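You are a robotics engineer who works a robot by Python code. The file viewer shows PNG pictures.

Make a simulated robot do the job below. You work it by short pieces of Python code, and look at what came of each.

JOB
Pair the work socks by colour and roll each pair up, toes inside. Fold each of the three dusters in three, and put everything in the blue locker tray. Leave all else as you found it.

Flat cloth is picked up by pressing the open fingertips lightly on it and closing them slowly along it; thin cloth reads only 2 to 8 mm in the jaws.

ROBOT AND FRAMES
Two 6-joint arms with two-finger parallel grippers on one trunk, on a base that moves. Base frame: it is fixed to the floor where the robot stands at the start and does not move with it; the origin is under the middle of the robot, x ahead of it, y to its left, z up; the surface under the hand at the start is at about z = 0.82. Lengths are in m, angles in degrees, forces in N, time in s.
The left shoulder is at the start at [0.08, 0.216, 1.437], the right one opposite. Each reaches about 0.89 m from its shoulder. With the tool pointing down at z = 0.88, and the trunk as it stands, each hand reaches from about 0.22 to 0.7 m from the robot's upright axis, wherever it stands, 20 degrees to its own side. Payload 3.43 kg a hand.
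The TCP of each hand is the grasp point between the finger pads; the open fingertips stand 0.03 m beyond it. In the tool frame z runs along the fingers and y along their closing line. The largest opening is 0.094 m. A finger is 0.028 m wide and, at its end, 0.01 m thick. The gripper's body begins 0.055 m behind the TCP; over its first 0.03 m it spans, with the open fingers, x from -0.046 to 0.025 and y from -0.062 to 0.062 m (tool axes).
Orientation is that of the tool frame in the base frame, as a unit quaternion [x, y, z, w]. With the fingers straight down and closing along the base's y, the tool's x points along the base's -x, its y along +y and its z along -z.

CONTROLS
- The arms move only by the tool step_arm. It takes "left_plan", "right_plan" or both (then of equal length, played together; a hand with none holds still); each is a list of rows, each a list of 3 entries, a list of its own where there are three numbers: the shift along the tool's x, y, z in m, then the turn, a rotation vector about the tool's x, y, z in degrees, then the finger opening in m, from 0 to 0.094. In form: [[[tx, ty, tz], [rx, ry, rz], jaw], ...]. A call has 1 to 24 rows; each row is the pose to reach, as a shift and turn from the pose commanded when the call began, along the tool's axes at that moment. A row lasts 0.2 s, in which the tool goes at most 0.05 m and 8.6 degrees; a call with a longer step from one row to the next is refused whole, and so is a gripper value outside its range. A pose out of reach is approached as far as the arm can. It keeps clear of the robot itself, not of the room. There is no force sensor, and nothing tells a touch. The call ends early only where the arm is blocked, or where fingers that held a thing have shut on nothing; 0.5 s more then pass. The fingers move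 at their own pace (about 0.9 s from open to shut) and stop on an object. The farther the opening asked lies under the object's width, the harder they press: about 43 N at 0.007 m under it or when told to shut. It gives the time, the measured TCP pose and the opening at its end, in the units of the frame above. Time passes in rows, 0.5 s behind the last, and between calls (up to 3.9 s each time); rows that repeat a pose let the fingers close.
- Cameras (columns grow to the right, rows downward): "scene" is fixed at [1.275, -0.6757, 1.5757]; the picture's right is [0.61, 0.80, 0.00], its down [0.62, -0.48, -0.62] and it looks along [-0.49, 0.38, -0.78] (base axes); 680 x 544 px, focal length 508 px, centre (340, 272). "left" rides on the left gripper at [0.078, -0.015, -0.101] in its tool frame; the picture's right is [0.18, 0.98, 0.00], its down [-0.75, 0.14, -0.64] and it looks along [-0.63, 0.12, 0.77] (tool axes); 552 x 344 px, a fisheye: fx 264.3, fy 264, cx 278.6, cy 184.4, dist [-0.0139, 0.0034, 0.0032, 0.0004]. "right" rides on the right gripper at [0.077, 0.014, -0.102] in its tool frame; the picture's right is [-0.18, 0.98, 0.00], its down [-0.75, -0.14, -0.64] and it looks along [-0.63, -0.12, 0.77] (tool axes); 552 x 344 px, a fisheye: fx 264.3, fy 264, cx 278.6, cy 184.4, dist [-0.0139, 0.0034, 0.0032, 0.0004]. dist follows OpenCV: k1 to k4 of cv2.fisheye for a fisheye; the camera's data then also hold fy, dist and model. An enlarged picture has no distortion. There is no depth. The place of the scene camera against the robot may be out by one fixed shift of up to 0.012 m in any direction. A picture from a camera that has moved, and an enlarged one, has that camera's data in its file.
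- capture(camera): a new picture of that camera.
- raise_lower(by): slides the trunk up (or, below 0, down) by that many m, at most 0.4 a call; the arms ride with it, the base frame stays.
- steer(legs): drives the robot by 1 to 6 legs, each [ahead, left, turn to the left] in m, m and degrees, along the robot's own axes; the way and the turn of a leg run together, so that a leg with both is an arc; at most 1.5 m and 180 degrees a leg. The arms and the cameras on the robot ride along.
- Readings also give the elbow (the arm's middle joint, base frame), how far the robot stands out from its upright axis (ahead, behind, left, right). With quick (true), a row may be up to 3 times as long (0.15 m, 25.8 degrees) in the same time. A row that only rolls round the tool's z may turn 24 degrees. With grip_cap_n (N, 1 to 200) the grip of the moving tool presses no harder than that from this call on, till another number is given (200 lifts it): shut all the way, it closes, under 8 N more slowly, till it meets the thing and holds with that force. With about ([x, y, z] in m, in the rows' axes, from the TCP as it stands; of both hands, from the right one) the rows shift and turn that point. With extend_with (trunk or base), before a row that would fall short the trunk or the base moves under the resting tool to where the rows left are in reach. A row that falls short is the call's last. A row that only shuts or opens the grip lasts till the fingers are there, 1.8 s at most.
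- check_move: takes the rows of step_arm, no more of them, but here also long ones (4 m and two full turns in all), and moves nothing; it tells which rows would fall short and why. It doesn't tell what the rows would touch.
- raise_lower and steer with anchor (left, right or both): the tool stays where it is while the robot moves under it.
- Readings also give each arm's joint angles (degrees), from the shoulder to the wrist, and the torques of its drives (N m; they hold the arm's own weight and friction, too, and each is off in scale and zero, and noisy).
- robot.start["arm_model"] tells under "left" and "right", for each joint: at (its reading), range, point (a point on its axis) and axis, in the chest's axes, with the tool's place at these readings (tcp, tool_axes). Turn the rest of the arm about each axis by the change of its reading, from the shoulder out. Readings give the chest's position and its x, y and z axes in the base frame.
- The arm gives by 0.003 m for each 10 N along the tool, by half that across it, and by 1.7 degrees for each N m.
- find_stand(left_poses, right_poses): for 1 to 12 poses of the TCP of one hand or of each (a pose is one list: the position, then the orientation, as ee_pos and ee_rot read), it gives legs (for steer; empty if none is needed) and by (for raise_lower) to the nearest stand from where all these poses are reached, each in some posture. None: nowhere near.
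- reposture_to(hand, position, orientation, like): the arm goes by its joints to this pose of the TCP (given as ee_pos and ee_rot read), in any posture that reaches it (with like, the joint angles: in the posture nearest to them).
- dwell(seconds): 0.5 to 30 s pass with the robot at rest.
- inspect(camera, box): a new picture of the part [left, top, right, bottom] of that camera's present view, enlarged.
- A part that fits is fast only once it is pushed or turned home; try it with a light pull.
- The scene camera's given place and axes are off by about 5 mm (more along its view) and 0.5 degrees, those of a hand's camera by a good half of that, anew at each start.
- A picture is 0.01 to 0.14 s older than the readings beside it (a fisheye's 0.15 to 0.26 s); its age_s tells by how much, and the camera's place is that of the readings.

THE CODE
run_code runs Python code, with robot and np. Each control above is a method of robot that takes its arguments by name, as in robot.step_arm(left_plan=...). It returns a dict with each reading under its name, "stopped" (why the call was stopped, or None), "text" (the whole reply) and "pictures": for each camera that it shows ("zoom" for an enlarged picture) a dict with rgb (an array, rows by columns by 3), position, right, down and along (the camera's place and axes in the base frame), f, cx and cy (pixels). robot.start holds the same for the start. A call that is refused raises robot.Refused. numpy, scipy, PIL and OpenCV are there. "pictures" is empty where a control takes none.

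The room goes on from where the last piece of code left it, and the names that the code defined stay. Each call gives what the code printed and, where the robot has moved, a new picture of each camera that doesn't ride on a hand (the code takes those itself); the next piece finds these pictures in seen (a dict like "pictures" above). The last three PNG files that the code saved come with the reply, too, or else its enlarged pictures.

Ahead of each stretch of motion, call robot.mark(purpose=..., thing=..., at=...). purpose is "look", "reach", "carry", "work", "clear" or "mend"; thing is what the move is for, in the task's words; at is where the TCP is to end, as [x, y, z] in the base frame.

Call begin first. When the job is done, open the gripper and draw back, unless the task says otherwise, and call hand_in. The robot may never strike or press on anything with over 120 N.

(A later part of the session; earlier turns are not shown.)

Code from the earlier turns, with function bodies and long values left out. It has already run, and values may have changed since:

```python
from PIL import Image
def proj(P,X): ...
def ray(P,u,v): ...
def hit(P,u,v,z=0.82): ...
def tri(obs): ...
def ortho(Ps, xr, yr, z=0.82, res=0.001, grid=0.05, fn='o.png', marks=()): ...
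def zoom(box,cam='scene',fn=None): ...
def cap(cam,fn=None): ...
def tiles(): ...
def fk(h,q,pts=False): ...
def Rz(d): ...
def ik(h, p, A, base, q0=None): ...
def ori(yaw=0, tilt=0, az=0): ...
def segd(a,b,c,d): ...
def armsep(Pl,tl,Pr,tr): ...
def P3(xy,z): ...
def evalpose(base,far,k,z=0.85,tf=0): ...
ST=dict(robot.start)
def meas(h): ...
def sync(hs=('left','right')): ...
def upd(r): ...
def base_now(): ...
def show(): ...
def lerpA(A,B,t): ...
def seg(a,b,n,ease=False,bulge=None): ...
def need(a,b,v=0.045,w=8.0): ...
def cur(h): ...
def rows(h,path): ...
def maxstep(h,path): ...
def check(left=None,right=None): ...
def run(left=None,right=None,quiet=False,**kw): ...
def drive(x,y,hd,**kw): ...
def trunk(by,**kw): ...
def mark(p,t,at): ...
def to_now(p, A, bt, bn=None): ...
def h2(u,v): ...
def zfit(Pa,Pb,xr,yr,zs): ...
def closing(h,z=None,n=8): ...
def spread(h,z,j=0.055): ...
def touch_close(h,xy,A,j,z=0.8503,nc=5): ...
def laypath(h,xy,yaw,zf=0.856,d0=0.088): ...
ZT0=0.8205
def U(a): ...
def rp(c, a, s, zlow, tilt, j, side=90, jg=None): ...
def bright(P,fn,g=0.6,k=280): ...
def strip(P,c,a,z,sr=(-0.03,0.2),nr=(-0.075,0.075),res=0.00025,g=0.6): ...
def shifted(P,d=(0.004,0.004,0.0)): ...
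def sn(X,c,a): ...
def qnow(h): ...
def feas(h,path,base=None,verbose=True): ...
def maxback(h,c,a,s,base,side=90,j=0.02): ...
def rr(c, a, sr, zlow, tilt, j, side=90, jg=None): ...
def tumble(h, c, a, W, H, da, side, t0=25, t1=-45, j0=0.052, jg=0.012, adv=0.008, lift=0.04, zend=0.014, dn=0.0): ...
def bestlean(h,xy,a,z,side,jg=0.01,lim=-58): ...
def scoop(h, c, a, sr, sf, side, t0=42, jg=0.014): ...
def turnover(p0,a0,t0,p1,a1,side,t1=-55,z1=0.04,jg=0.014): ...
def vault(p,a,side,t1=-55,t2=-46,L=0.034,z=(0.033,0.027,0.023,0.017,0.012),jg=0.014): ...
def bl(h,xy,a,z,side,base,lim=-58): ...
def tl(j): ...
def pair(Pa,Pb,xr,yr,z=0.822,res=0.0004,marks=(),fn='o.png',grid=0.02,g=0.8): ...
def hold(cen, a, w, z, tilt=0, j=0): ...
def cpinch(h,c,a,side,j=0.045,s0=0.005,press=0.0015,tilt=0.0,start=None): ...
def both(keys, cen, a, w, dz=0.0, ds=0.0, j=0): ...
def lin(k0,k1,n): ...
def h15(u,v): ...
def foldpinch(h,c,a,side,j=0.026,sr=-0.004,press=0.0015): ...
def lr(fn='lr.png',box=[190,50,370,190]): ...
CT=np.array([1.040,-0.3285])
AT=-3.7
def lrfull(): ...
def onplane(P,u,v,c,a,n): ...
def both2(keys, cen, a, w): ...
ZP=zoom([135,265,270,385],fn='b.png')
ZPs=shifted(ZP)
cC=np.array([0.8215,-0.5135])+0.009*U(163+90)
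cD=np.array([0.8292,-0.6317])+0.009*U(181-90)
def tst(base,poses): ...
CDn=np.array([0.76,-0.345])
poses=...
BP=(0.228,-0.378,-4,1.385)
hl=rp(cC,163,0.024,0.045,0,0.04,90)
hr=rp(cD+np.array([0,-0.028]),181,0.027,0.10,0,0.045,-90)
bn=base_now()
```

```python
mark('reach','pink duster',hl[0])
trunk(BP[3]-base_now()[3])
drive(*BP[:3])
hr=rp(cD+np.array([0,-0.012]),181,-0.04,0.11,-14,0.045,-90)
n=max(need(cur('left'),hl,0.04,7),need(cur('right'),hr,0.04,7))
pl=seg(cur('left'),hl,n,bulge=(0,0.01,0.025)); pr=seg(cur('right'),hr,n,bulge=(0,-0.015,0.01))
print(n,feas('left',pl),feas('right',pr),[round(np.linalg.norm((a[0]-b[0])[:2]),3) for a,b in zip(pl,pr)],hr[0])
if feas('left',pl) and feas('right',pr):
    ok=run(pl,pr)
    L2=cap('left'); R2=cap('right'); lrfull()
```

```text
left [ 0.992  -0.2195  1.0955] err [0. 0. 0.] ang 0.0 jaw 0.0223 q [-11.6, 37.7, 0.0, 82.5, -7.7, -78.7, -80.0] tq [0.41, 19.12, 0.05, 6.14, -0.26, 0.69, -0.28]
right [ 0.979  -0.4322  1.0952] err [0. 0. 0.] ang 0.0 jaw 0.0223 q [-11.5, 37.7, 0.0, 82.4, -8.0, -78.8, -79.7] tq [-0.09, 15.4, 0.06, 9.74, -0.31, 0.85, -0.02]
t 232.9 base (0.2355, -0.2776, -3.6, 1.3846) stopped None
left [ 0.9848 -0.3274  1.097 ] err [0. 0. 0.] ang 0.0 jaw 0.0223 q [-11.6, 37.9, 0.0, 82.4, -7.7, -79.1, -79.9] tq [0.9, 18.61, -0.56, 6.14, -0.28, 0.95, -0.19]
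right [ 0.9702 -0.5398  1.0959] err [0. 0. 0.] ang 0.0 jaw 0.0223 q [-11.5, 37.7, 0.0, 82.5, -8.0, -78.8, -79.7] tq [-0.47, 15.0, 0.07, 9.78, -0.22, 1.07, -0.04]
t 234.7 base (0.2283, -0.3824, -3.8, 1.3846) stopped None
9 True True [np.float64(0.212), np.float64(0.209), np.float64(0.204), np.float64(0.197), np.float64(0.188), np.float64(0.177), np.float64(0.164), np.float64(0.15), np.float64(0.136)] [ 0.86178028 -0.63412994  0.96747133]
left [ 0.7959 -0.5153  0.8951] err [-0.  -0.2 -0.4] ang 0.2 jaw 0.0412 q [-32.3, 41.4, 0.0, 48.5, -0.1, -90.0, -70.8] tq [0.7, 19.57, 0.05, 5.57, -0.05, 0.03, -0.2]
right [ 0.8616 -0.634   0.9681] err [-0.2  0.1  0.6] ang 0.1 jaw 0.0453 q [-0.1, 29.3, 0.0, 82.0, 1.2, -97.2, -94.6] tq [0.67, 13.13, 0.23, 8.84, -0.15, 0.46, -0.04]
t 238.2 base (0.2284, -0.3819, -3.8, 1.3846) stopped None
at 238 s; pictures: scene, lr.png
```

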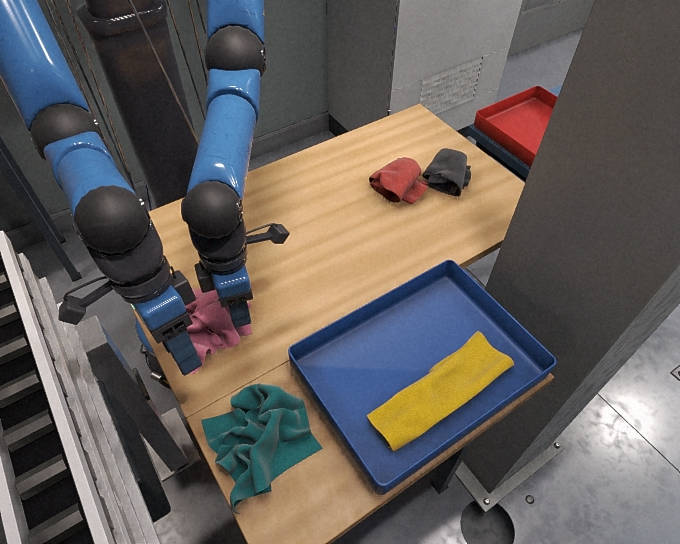

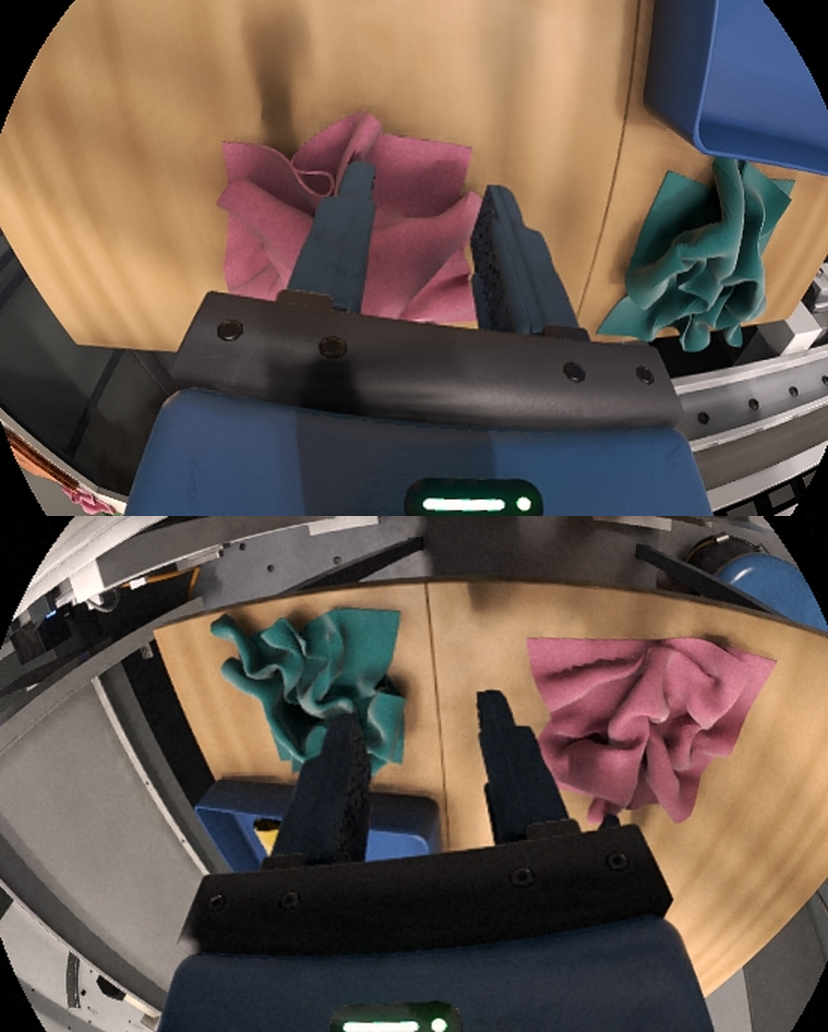

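```python
print('C',hit(L2,*h15(472,148),ZT0+0.002).round(4),'Cl',hit(L2,*h15(383,135),ZT0+0.002).round(4),'Cf',hit(L2,*h15(465,195),ZT0+0.002).round(4))
print('D',hit(R2,*h15(527,122),ZT0+0.002).round(4),'Dr',hit(R2,*h15(650,124),ZT0+0.002).round(4))
print('gA',hit(R2,*h15(399,95),ZT0+0.002).round(4),'gB',hit(L2,*h15(668,171),ZT0+0.002).round(4),hit(R2,*h15(403,250),ZT0+0.002).round(4),'gC',hit(L2,*h15(795,180),ZT0+0.002).round(4))
GL=zoom([385,90,545,250],'left','b.png'); GR=zoom([130,45,290,205],'right','c.png')
g0=rp(cC,163,0.024,0,0,0.04,90); tip=g0[0]+0.03*g0[1][:,2]
mk=[tip+g0[1][:,0]*a+g0[1][:,1]*b for a in (-0.014,0.014) for b in (-0.03,-0.02,0.02,0.03)]
ortho(L2,(0.72,0.86),(-0.58,-0.46),z=ZT0+0.002,res=0.0002,grid=0.02,fn='a.png',marks=mk)
```

```text
C [ 0.822  -0.5076  0.8225] Cl [ 0.7818 -0.4966  0.8225] Cf [ 0.8173 -0.5326  0.8225]
D [ 0.8284 -0.6297  0.8225] Dr [ 0.7489 -0.6312  0.8225]
gA [ 0.9077 -0.653   0.8225] gB [ 0.9315 -0.5236  0.8225] [ 0.9298 -0.5268  0.8225] gC [ 1.0503 -0.527   0.8225]
at 238 s; pictures: b.png, c.png, a.png
```

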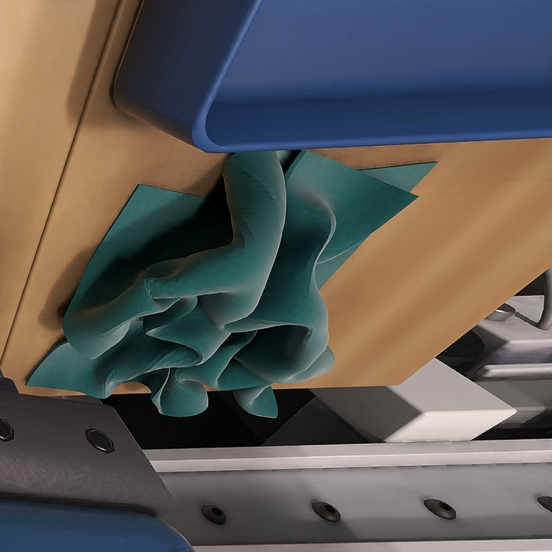

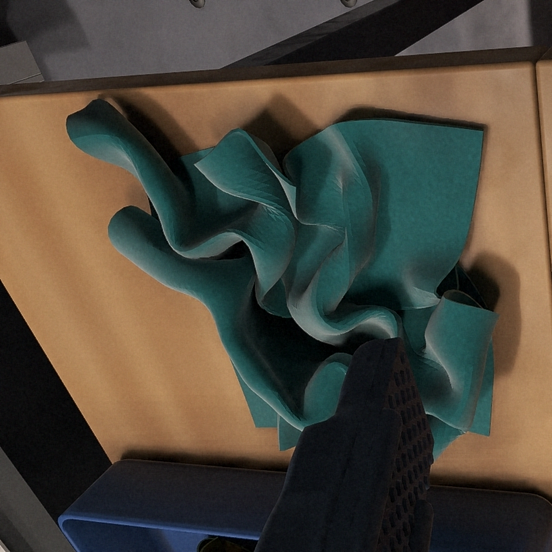

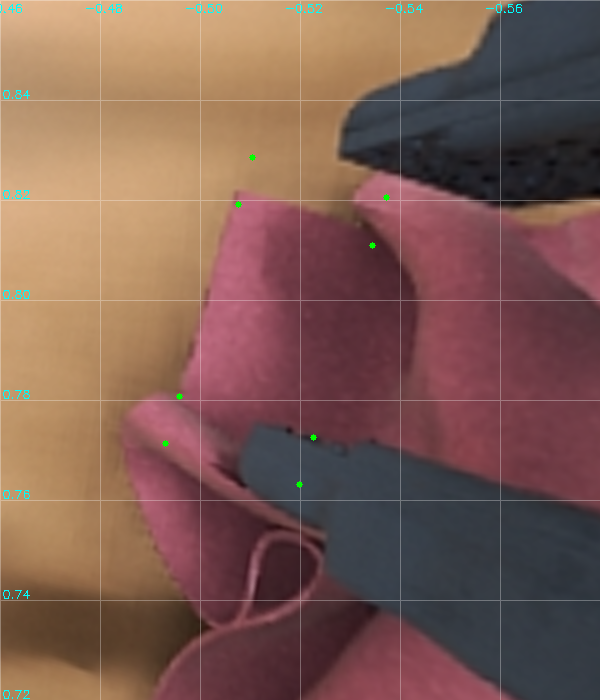

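```python
cC=np.array([0.822,-0.5078])+0.008*U(164+90); cD=np.array([0.8288,-0.6303])+0.009*U(181-90)
pl=cpinch('left',cC,164,90,j=0.04,s0=0.004)
pe=(np.array([0.797,-0.43,0.882]),ori(-94,4,-4),0)
pl2=seg(pl[-1],pe,4,bulge=(0,-0.006,0.006))
hr=rp(cD,181,0.0275,0.045,0,0.045,-90)
pr=[cur('right')]*len(pl)+seg(cur('right'),hr,4,bulge=(-0.005,0,0.01))
pl=pl+pl2
print(len(pl),feas('left',pl),feas('right',pr),maxstep('left',pl),maxstep('right',pr),[round(np.linalg.norm((a[0]-b[0])[:2]),3) for a,b in zip(pl,pr)])
mark('reach','pink duster',pl[-5][0])
ok=run(pl,pr)
L2=cap('left'); R2=cap('right'); lrfull()
```

```text
15 True True (np.float64(0.024428200776058596), np.float64(3.161699166495683)) (np.float64(0.028099185283427957), np.float64(3.500000000000003)) [np.float64(0.139), np.float64(0.141), np.float64(0.141), np.float64(0.141), np.float64(0.141), np.float64(0.141), np.float64(0.141), np.float64(0.142), np.float64(0.142), np.float64(0.142), np.float64(0.142), np.float64(0.145), np.float64(0.156), np.float64(0.171), np.float64(0.192)]
left [ 0.7966 -0.4293  0.8816] err [-0.4  0.7 -0.4] ang 0.2 jaw 0.0022 q [-25.4, 28.8, 0.0, 68.1, -1.5, -93.3, -64.6] tq [0.27, 17.0, -0.42, 6.36, -0.14, 0.26, -0.15]
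right [ 0.8003 -0.6215  0.8963] err [-0.8  0.3  0.8] ang 0.0 jaw 0.0453 q [-1.5, 25.3, 0.0, 76.5, 0.0, -101.8, -93.5] tq [0.05, 12.39, -0.17, 9.61, -0.18, -0.07, 0.01]
t 248.4 base (0.2301, -0.377, -4.2, 1.3846) stopped None
at 248 s; pictures: scene, lr.png
```

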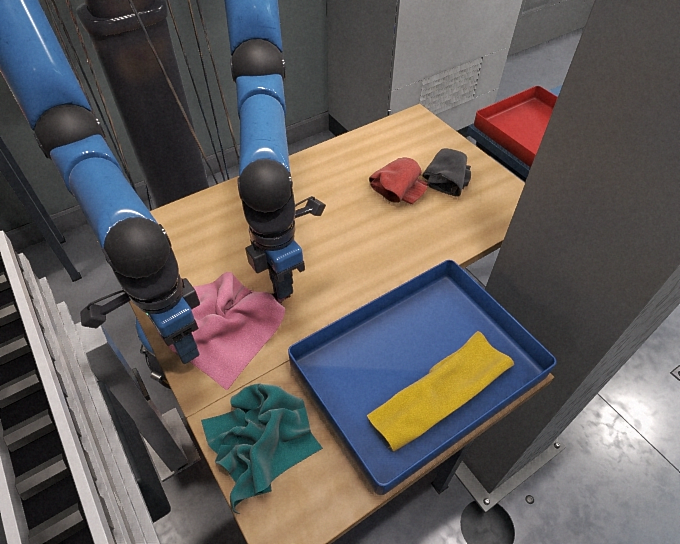

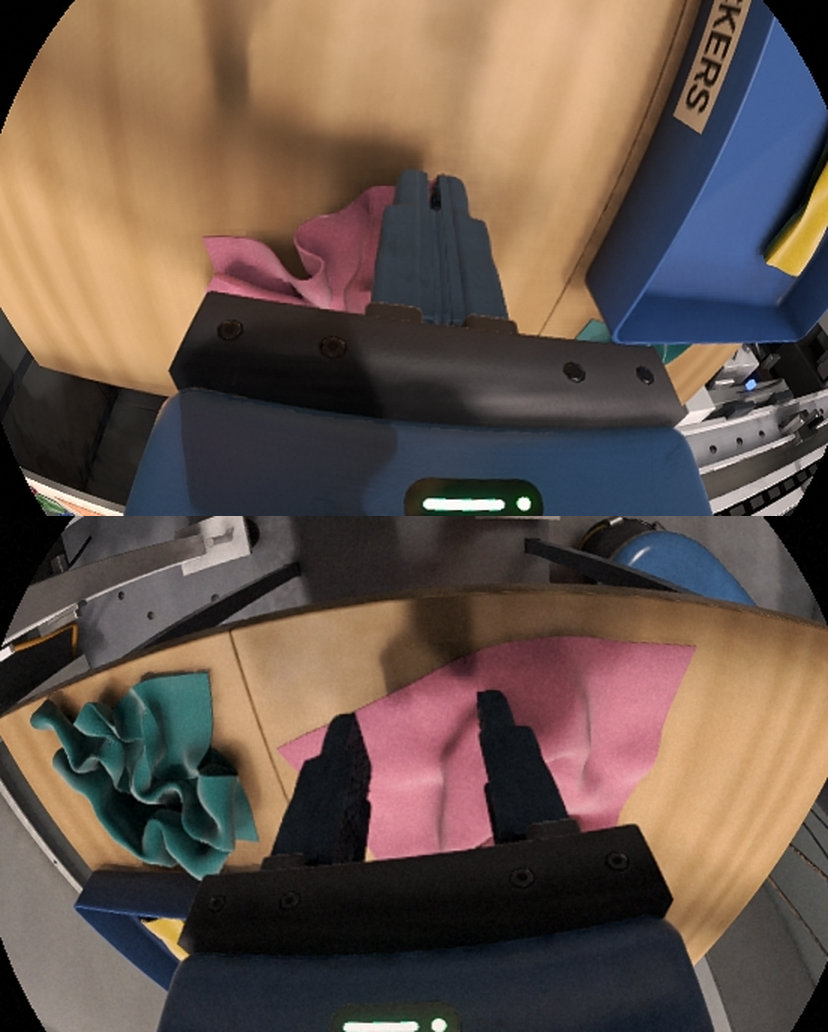

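```python
Z=zoom([150,260,310,400],fn='z.png'); Zs=shifted(Z)
print('D',hit(R2,*h15(277,231),ZT0+0.002).round(4),[hit(R2,*h15(*uv),ZT0+0.002).round(4) for uv in [(330,204),(400,172),(470,137),(697,131),(290,285)]])
ortho(R2,(0.62,0.92),(-0.68,-0.40),z=ZT0+0.002,res=0.0004,grid=0.02,fn='a.png')
ortho(Zs,(0.62,0.92),(-0.68,-0.40),z=ZT0+0.002,res=0.0004,grid=0.02,fn='b.png')
```

```text
D [ 0.8828 -0.6001  0.8225] [array([ 0.8481, -0.6103,  0.8225]), array([ 0.8093, -0.6212,  0.8225]), array([ 0.7739, -0.634 ,  0.8225]), array([ 0.648 , -0.63  ,  0.8225]), array([ 0.8898, -0.5613,  0.8225])]
at 248 s; pictures: z.png, a.png, b.png
```

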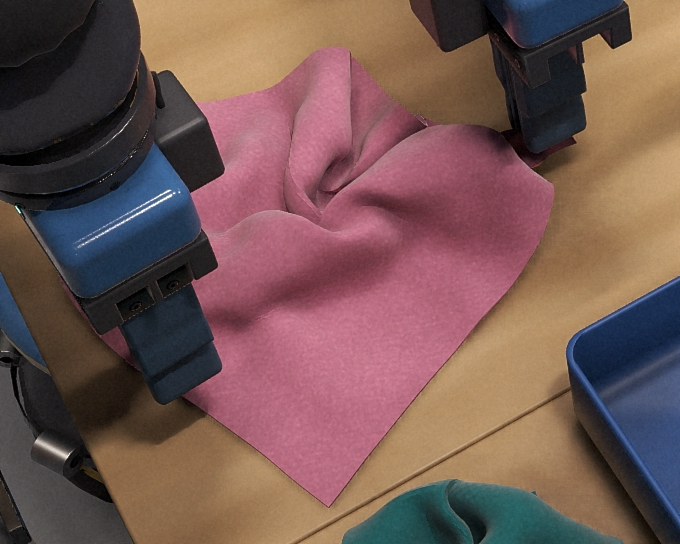

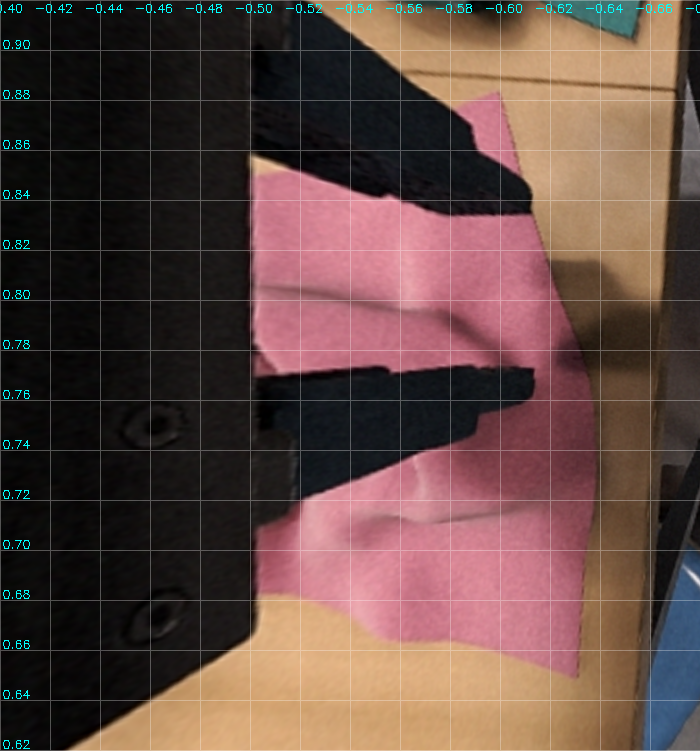

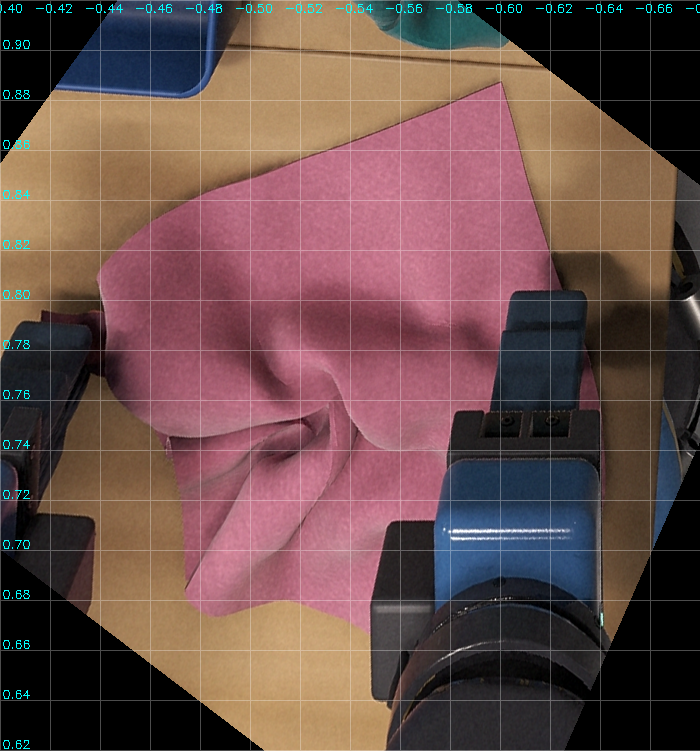

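```python
cD=np.array([0.8835,-0.600])+0.011*U(197-90)
pr=cpinch('right',cD,197,-90,j=0.045,s0=0.005)
CDn=np.array([0.785,-0.405]); AD=-4
l,r=both([(0.012,0.245,30)],CDn,AD,0.212)
npin=len(pr)
m=9
pl2=seg(cur('left'),l[0],m,ease=True,bulge=(0.01,-0.015,0.02)); pr2=seg(pr[-1],r[0],m,ease=True,bulge=(0.0,-0.015,0.03))
pl=[cur('left')]*npin+pl2; pr=pr+pr2
print(len(pl),feas('left',pl),feas('right',pr),maxstep('left',pl),maxstep('right',pr),[round(np.linalg.norm(a[0]+0.03*a[1][:,2]-b[0]-0.03*b[1][:,2]),3) for a,b in zip(pl,pr)])
print([p[0].round(3).tolist() for p in pr2])
```

```text
21 True True (np.float64(0.03539883854312833), np.float64(3.602194787379976)) (np.float64(0.04034995373666251), np.float64(5.333333333333332)) [np.float64(0.185), np.float64(0.18), np.float64(0.177), np.float64(0.178), np.float64(0.179), np.float64(0.179), np.float64(0.179), np.float64(0.179), np.float64(0.179), np.float64(0.179), np.float64(0.179), np.float64(0.179), np.float64(0.179), np.float64(0.18), np.float64(0.182), np.float64(0.187), np.float64(0.192), np.float64(0.198), np.float64(0.204), np.float64(0.208), np.float64(0.212)]
[[0.847, -0.596, 0.875], [0.839, -0.591, 0.91], [0.83, -0.585, 0.948], [0.819, -0.575, 0.985], [0.808, -0.563, 1.02], [0.798, -0.549, 1.049], [0.788, -0.534, 1.071], [0.78, -0.521, 1.087], [0.775, -0.511, 1.097]]
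at 248 s; pictures: none, as the robot has not moved
```

```python
mark('reach','pink duster',pr[npin-1][0])
ok=run(None,pr[:npin],quiet=True)
print(ST['right_gripper_width'])
if ok and ST['right_gripper_width']>0.0012:
    mark('work','pink duster',pr2[-1][0])
    ok=run(pl2,pr2)
L2=cap('left'); R2=cap('right'); lrfull()
Z=zoom([150,170,400,370],fn='z.png')
```

```text
0.0081
left [ 0.7898 -0.298   1.0967] err [ 0.4  1.  -0.5] ang 0.4 jaw 0.0022 q [-14.4, 18.9, 0.0, 121.4, -7.4, -111.1, -80.2] tq [0.03, 12.79, -0.07, 5.14, -0.3, 0.71, -0.1]
right [ 0.7745 -0.5103  1.0983] err [-0.1  0.2  1.1] ang 0.1 jaw 0.0081 q [-18.3, 19.9, 0.0, 120.2, -9.7, -111.1, -77.6] tq [0.66, 10.68, 0.18, 7.27, -0.21, 0.77, -0.02]
t 255.4 base (0.23, -0.377, -4.2, 1.3846) stopped None
at 256 s; pictures: scene, lr.png, z.png
```

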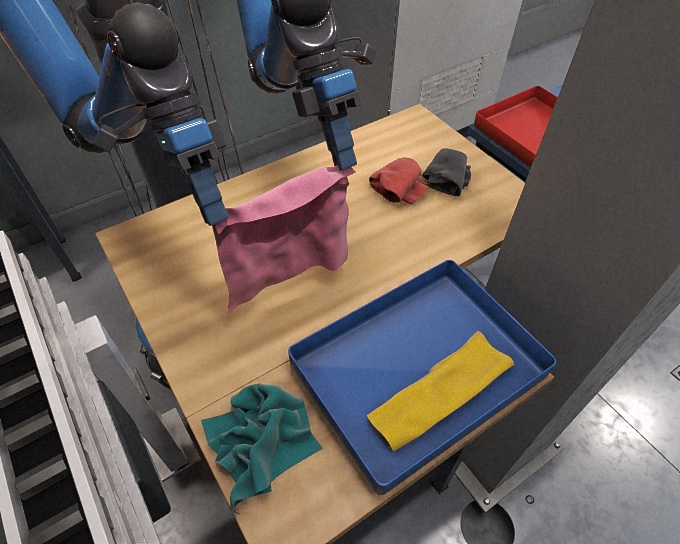

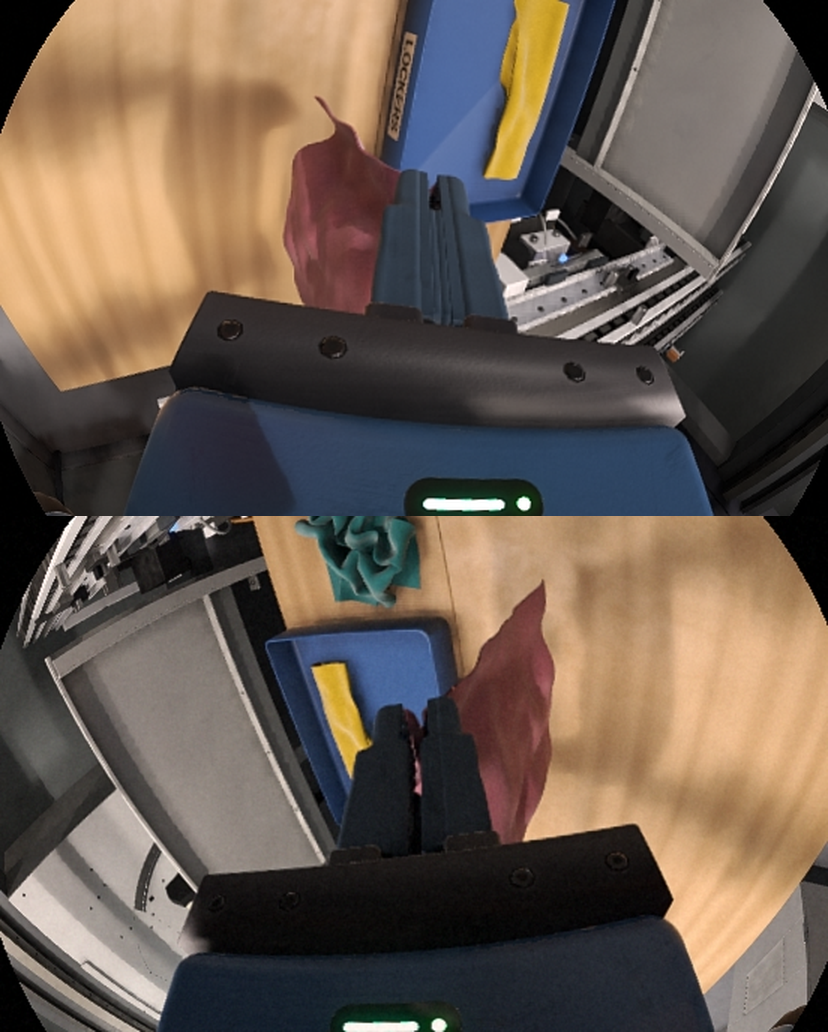

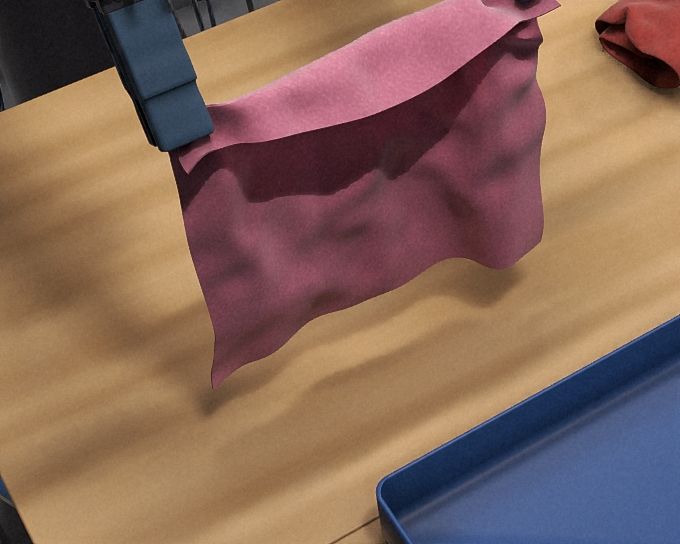

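```python
Zs=shifted(Z)
for nm,obs in (('L',[(L2,*h15(316,96)),(Zs,541,241)]),('R',[(R2,*h15(542,63)),(Zs,213,390)])):
    X,e=tri(obs); print(nm,sn(X,CDn,AD),np.round(e,4))
def ons(P,u,v,c,a,s):
    d=ray(P,u,v); nn=np.r_[U(a),0]; t=(s-(P['position'][:2]-c)@U(a))/(d@nn); return sn(P['position']+t*d,c,a)
for uv in [(270,353),(320,316),(390,290),(450,258),(500,268)]: print(uv,ons(Zs,*uv,CDn,AD,0.005))
for h in ('left','right'): print(h, sn(meas(h)[0]+0.03*meas(h)[1][:,2],CDn,AD))
Za=zoom([170,140,370,240],'scene','a.png')
Zb=zoom([220,0,400,200],'right','b.png'); bright(Zb,'b.png')
Zc=zoom([170,40,350,220],'left','c.png'); bright(Zc,'c.png')
```

```text
L [0.0317 0.0995 0.0577] [0.0027 0.0027]
R [ 0.0135 -0.1261  0.0464] [0.0021 0.0021]
(270, 353) [ 0.005  -0.0853  0.0419]
(320, 316) [ 0.005  -0.0481  0.0536]
(390, 290) [0.005  0.0023 0.0448]
(450, 258) [0.005  0.0482 0.0469]
(500, 268) [0.005  0.0872 0.0096]
left [0.0123 0.1069 0.2502]
right [ 0.0119 -0.1058  0.2518]
at 258 s; pictures: a.png, b.png, c.png
```

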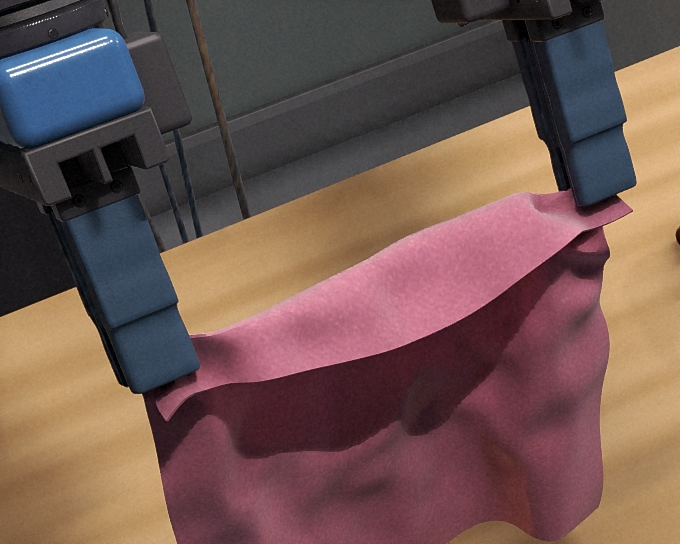

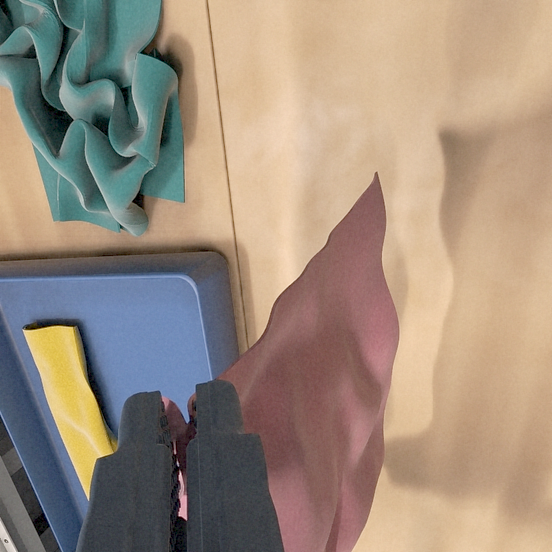

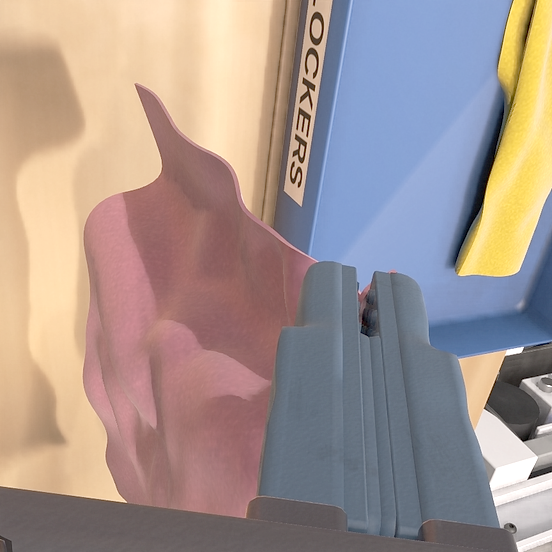

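```python
keys=[(0.02,0.228,29),(0.016,0.208,27),(0.002,0.194,25)]+lin((0.002,0.194,25),(-0.086,0.116,17),5)
pl,pr=both(keys,CDn,AD,0.214,dz=-0.006)
print(feas('left',pl),feas('right',pr),maxstep('left',pl))
if feas('left',pl) and feas('right',pr):
    mark('work','pink duster',pr[-1][0])
    ok=run(pl,pr)
    L2=cap('left'); R2=cap('right'); lrfull()
    Z=zoom([170,170,400,354],fn='z.png')
    Image.fromarray(strip(shifted(Z),CDn,AD,ZT0+0.002,(-0.12,0.08),(-0.16,0.16),res=0.0004,g=1)).save('a.png')
```

```text
True True (np.float64(0.02296152825360797), np.float64(2.0000000000000098))
left [ 0.6986 -0.2912  0.9652] err [ 0.7  0.4 -0.4] ang 0.3 jaw 0.0022 q [-16.5, 1.8, 0.0, 120.5, -4.8, -106.0, -75.7] tq [0.94, 8.4, -0.11, 5.42, -0.23, 0.32, -0.23]
right [ 0.6829 -0.505   0.9718] err [-0.1  0.1  0.2] ang 0.4 jaw 0.0081 q [-20.6, 3.3, 0.0, 120.0, -6.1, -107.4, -72.2] tq [-0.03, 7.73, 0.13, 8.48, -0.29, 0.33, 0.04]
t 260.1 base (0.2301, -0.377, -4.2, 1.3846) stopped None
at 260 s; pictures: scene, lr.png, z.png, a.png
```

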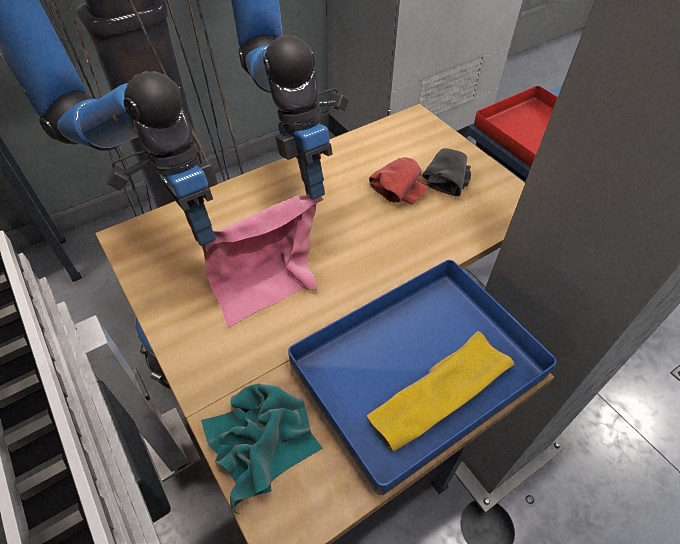

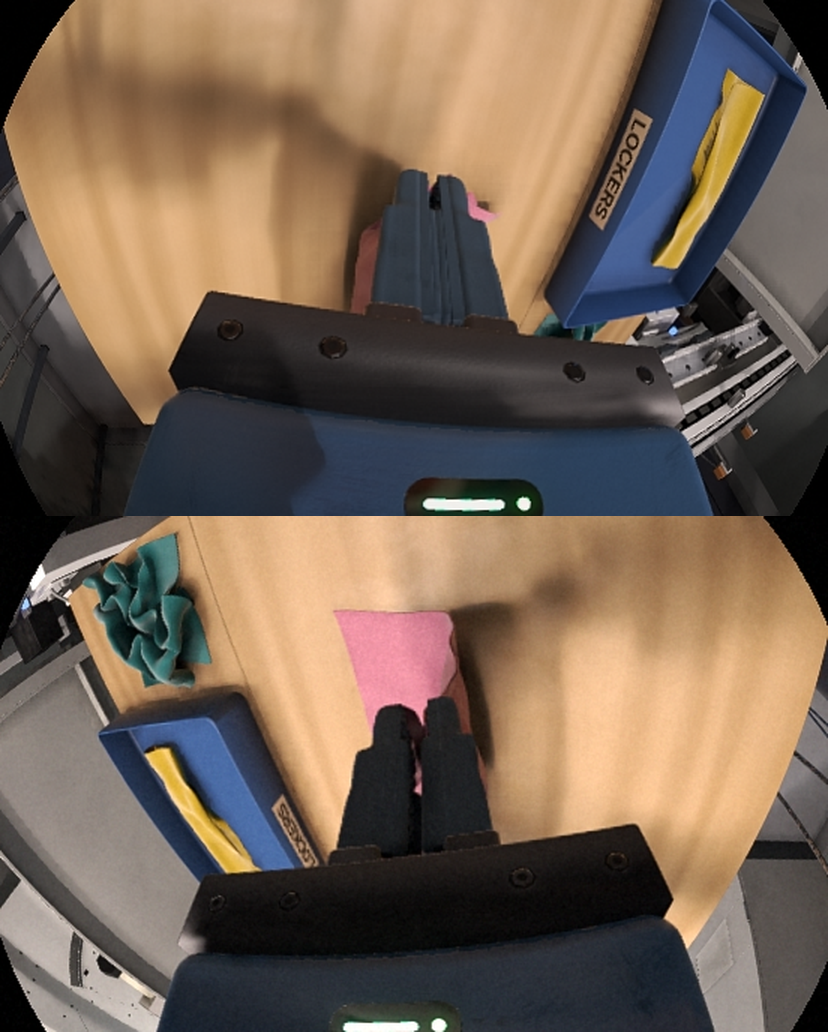

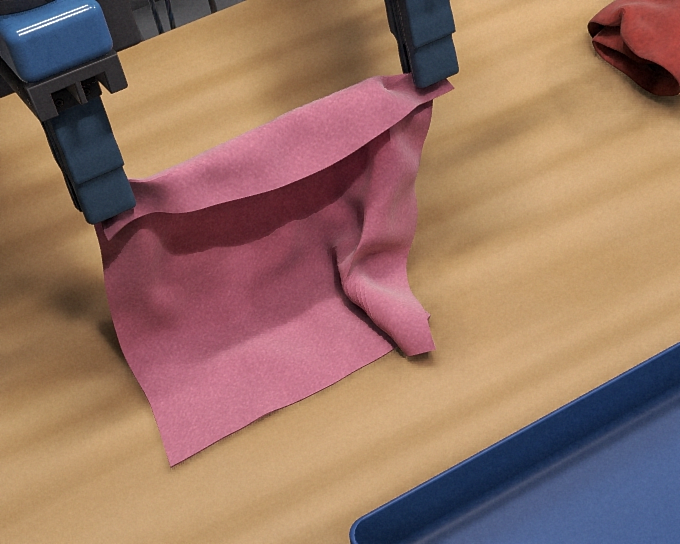

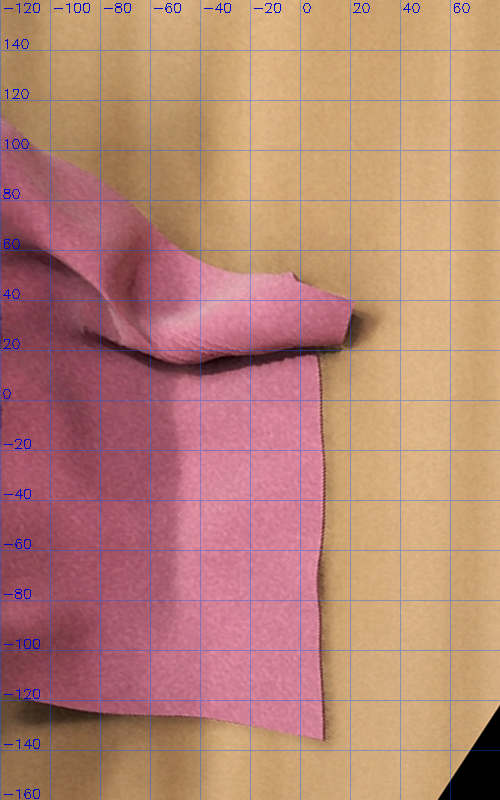

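```python
keys=[(-0.07,0.14,20),(-0.048,0.17,23),(-0.025,0.2,26),(-0.002,0.228,29),(0.018,0.24,30)]
pl=[];pr=[]
for k,w,dz in zip(keys,(0.216,0.219,0.221,0.223,0.224),(-0.004,-0.002,0,0.002,0.003)):
    l,r=both([k],CDn,AD,w,dz=dz); pl+=l; pr+=r
print(feas('left',pl),feas('right',pr),maxstep('left',pl))
mark('mend','pink duster',pr[-1][0])
ok=run(pl,pr)
L2=cap('left'); R2=cap('right'); lrfull()
Z=zoom([170,145,400,329],fn='z.png')
Zc=zoom([170,40,350,220],'left','c.png'); bright(Zc,'c.png')
```

```text
True True (np.float64(0.03769476522673072), np.float64(3.0000000000000036))
left [ 0.7957 -0.2926  1.0934] err [-0.1  0.9 -0.3] ang 0.2 jaw 0.0022 q [-13.6, 18.9, 0.0, 120.6, -7.3, -109.9, -80.8] tq [0.1, 12.42, 0.09, 4.66, -0.3, 0.72, -0.21]
right [ 0.7803 -0.5164  1.0915] err [0.1 0.5 0.8] ang 0.2 jaw 0.0081 q [-17.3, 19.6, 0.0, 118.9, -9.3, -109.6, -78.1] tq [-0.06, 10.3, 0.05, 8.19, -0.33, 0.8, 0.03]
t 262.0 base (0.2301, -0.377, -4.2, 1.3846) stopped None
at 264 s; pictures: scene, lr.png, z.png, c.png
```

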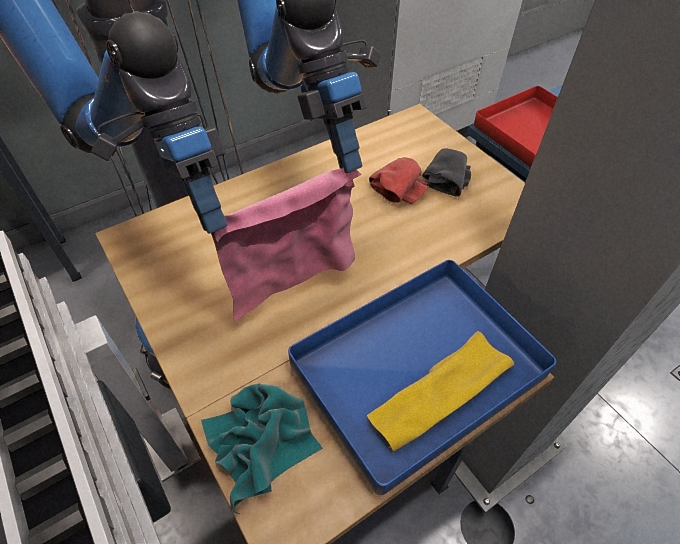

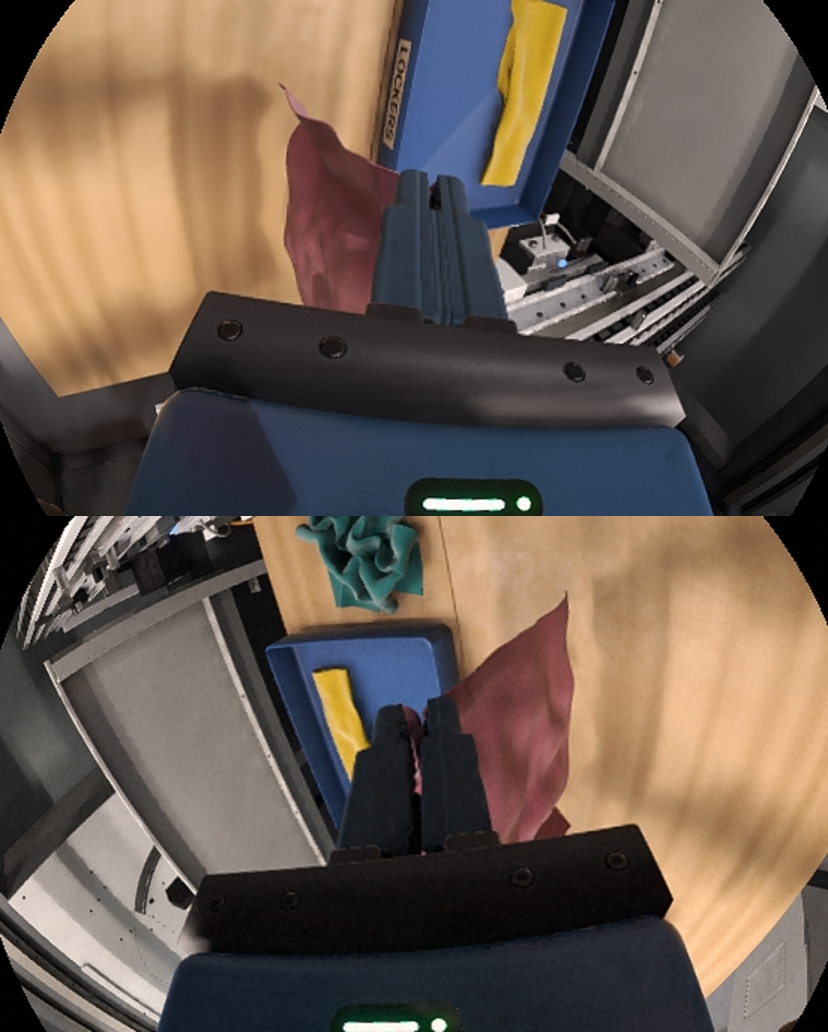

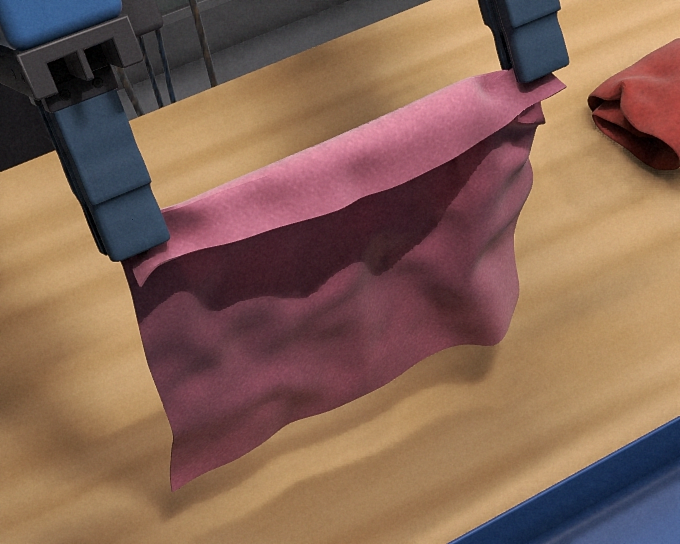

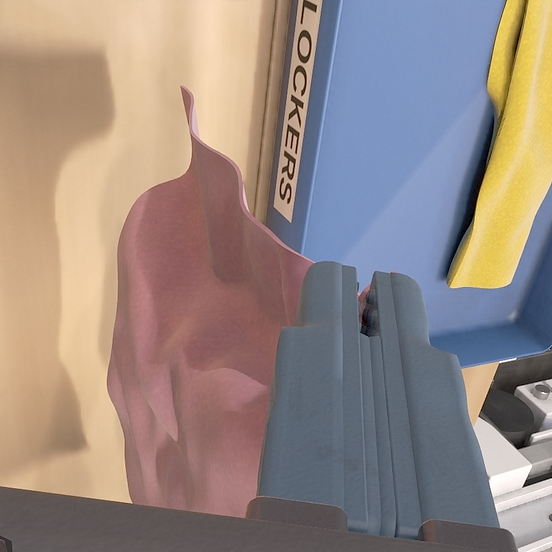

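```python
L2=cap('left'); R2=cap('right')
Z=zoom([215,150,385,286+40],fn='z.png')
Zc=zoom([170,40,350,220],'left','c.png'); bright(Zc,'c.png')
Zb=zoom([270,20,450,240],'right','b.png'); bright(Zb,'b.png')
print(Z['rgb'].shape,Zb['rgb'].shape)
```

```text
(544, 680, 3) (552, 552, 3)
at 266 s; pictures: z.png, c.png, b.png
```

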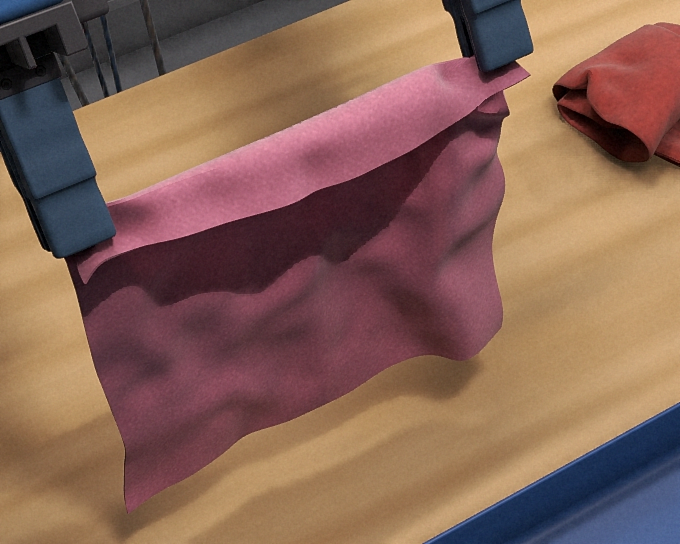

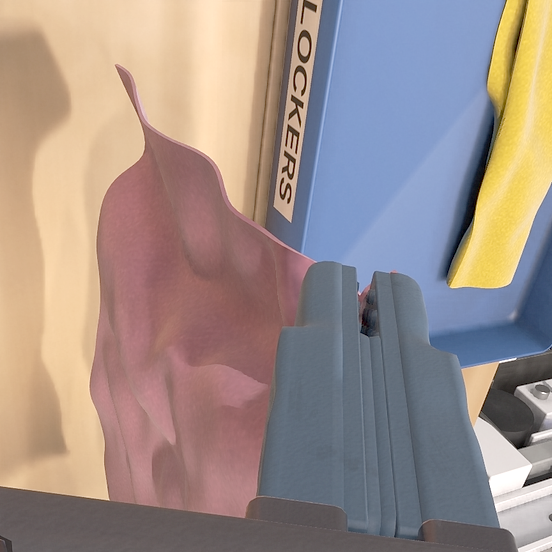

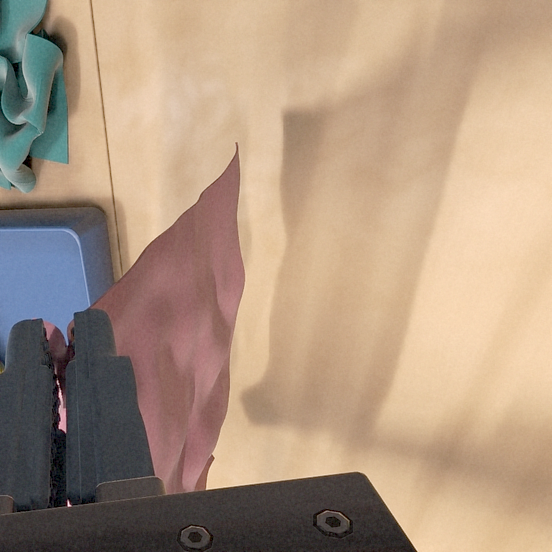

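```python
for uv in [(117,66),(135,112),(145,145),(128,170),(105,205),(97,250),(100,320),(92,390),(105,480)]: print('L',uv,sn(hit(Zc,*uv,ZT0+0.047),CDn,AD))
for uv in [(237,143),(240,220),(243,280),(232,380),(215,455)]: print('R',uv,sn(hit(Zb,*uv,ZT0+0.043),CDn,AD))
Zs=shifted(Z)
for uv in [(127,513),(190,475),(245,437),(330,402),(420,355),(462,360),(500,327)]: print('S',uv,sn(hit(Zs,*uv,ZT0+0.045),CDn,AD))
# left side edge
for uv in [(117,66),(145,125),(210,157),(232,208),(305,257)]: print('side',uv,onplane(Zc,*uv,CDn,AD,0.115))
```

```text
L (117, 66) [0.0289 0.1165 0.047 ]
L (135, 112) [0.0361 0.0995 0.047 ]
L (145, 145) [0.0404 0.0861 0.047 ]
L (128, 170) [0.0328 0.0754 0.047 ]
L (105, 205) [0.0223 0.0599 0.047 ]
L (97, 250) [0.018  0.0387 0.047 ]
L (100, 320) [0.0179 0.0016 0.047 ]
L (92, 390) [ 0.0122 -0.0403  0.047 ]
L (105, 480) [ 0.0168 -0.1075  0.047 ]
R (237, 143) [ 0.0184 -0.1217  0.043 ]
R (240, 220) [ 0.0149 -0.0803  0.043 ]
R (243, 280) [ 0.0113 -0.0424  0.043 ]
R (232, 380) [0.0153 0.0373 0.043 ]
R (215, 455) [0.0269 0.1192 0.043 ]
S (127, 513) [ 0.0201 -0.1264  0.045 ]
S (190, 475) [ 0.0165 -0.0865  0.045 ]
S (245, 437) [ 0.0102 -0.0489  0.045 ]
S (330, 402) [0.015  0.0034 0.045 ]
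S (420, 355) [0.014  0.0648 0.045 ]
S (462, 360) [0.0306 0.0832 0.045 ]
S (500, 327) [0.0219 0.1158 0.045 ]
side (117, 66) [0.0307 0.115  0.0408]
side (145, 125) [0.0184 0.115  0.1136]
side (210, 157) [0.0298 0.115  0.1429]
side (232, 208) [0.0205 0.115  0.1818]
side (305, 257) [0.0272 0.115  0.2128]
at 266 s; pictures: none, as the robot has not moved
```

```python
keys=[(0.022,0.225,29),(0.019,0.209,28),(0.007,0.197,27),(-0.012,0.186,25),(-0.031,0.173,23),(-0.05,0.158,22),(-0.068,0.143,21),(-0.085,0.129,19),(-0.098,0.118,18)]
pl,pr=both(keys,CDn,AD,0.223,dz=0.002)
print(feas('left',pl),feas('right',pr),maxstep('left',pl))
if feas('left',pl) and feas('right',pr):
    mark('work','pink duster',pr[-1][0])
    ok=run(pl,pr)
    L2=cap('left'); R2=cap('right'); lrfull()
    Z=zoom([170,170,400,354],fn='z.png')
    Image.fromarray(strip(shifted(Z),CDn,AD,ZT0+0.002,(-0.14,0.06),(-0.16,0.16),res=0.0004,g=1)).save('a.png')
```

```text
True True (np.float64(0.023820245954276297), np.float64(1.9999999999999973))
left [ 0.6854 -0.2856  0.9711] err [-0.4  0.7 -0.5] ang 0.4 jaw 0.0022 q [-16.5, -0.7, 0.0, 124.1, -5.1, -105.8, -75.8] tq [1.11, 7.79, 0.66, 5.98, -0.11, 0.33, -0.28]
right [ 0.6695 -0.5083  0.97  ] err [-0.7  0.4  0.4] ang 0.3 jaw 0.0081 q [-20.9, 0.7, 0.0, 122.4, -6.6, -106.3, -72.0] tq [0.34, 6.68, 0.0, 8.92, -0.28, 0.28, -0.02]
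t 267.8 base (0.2301, -0.377, -4.2, 1.3846) stopped None
at 268 s; pictures: scene, lr.png, z.png, a.png
```

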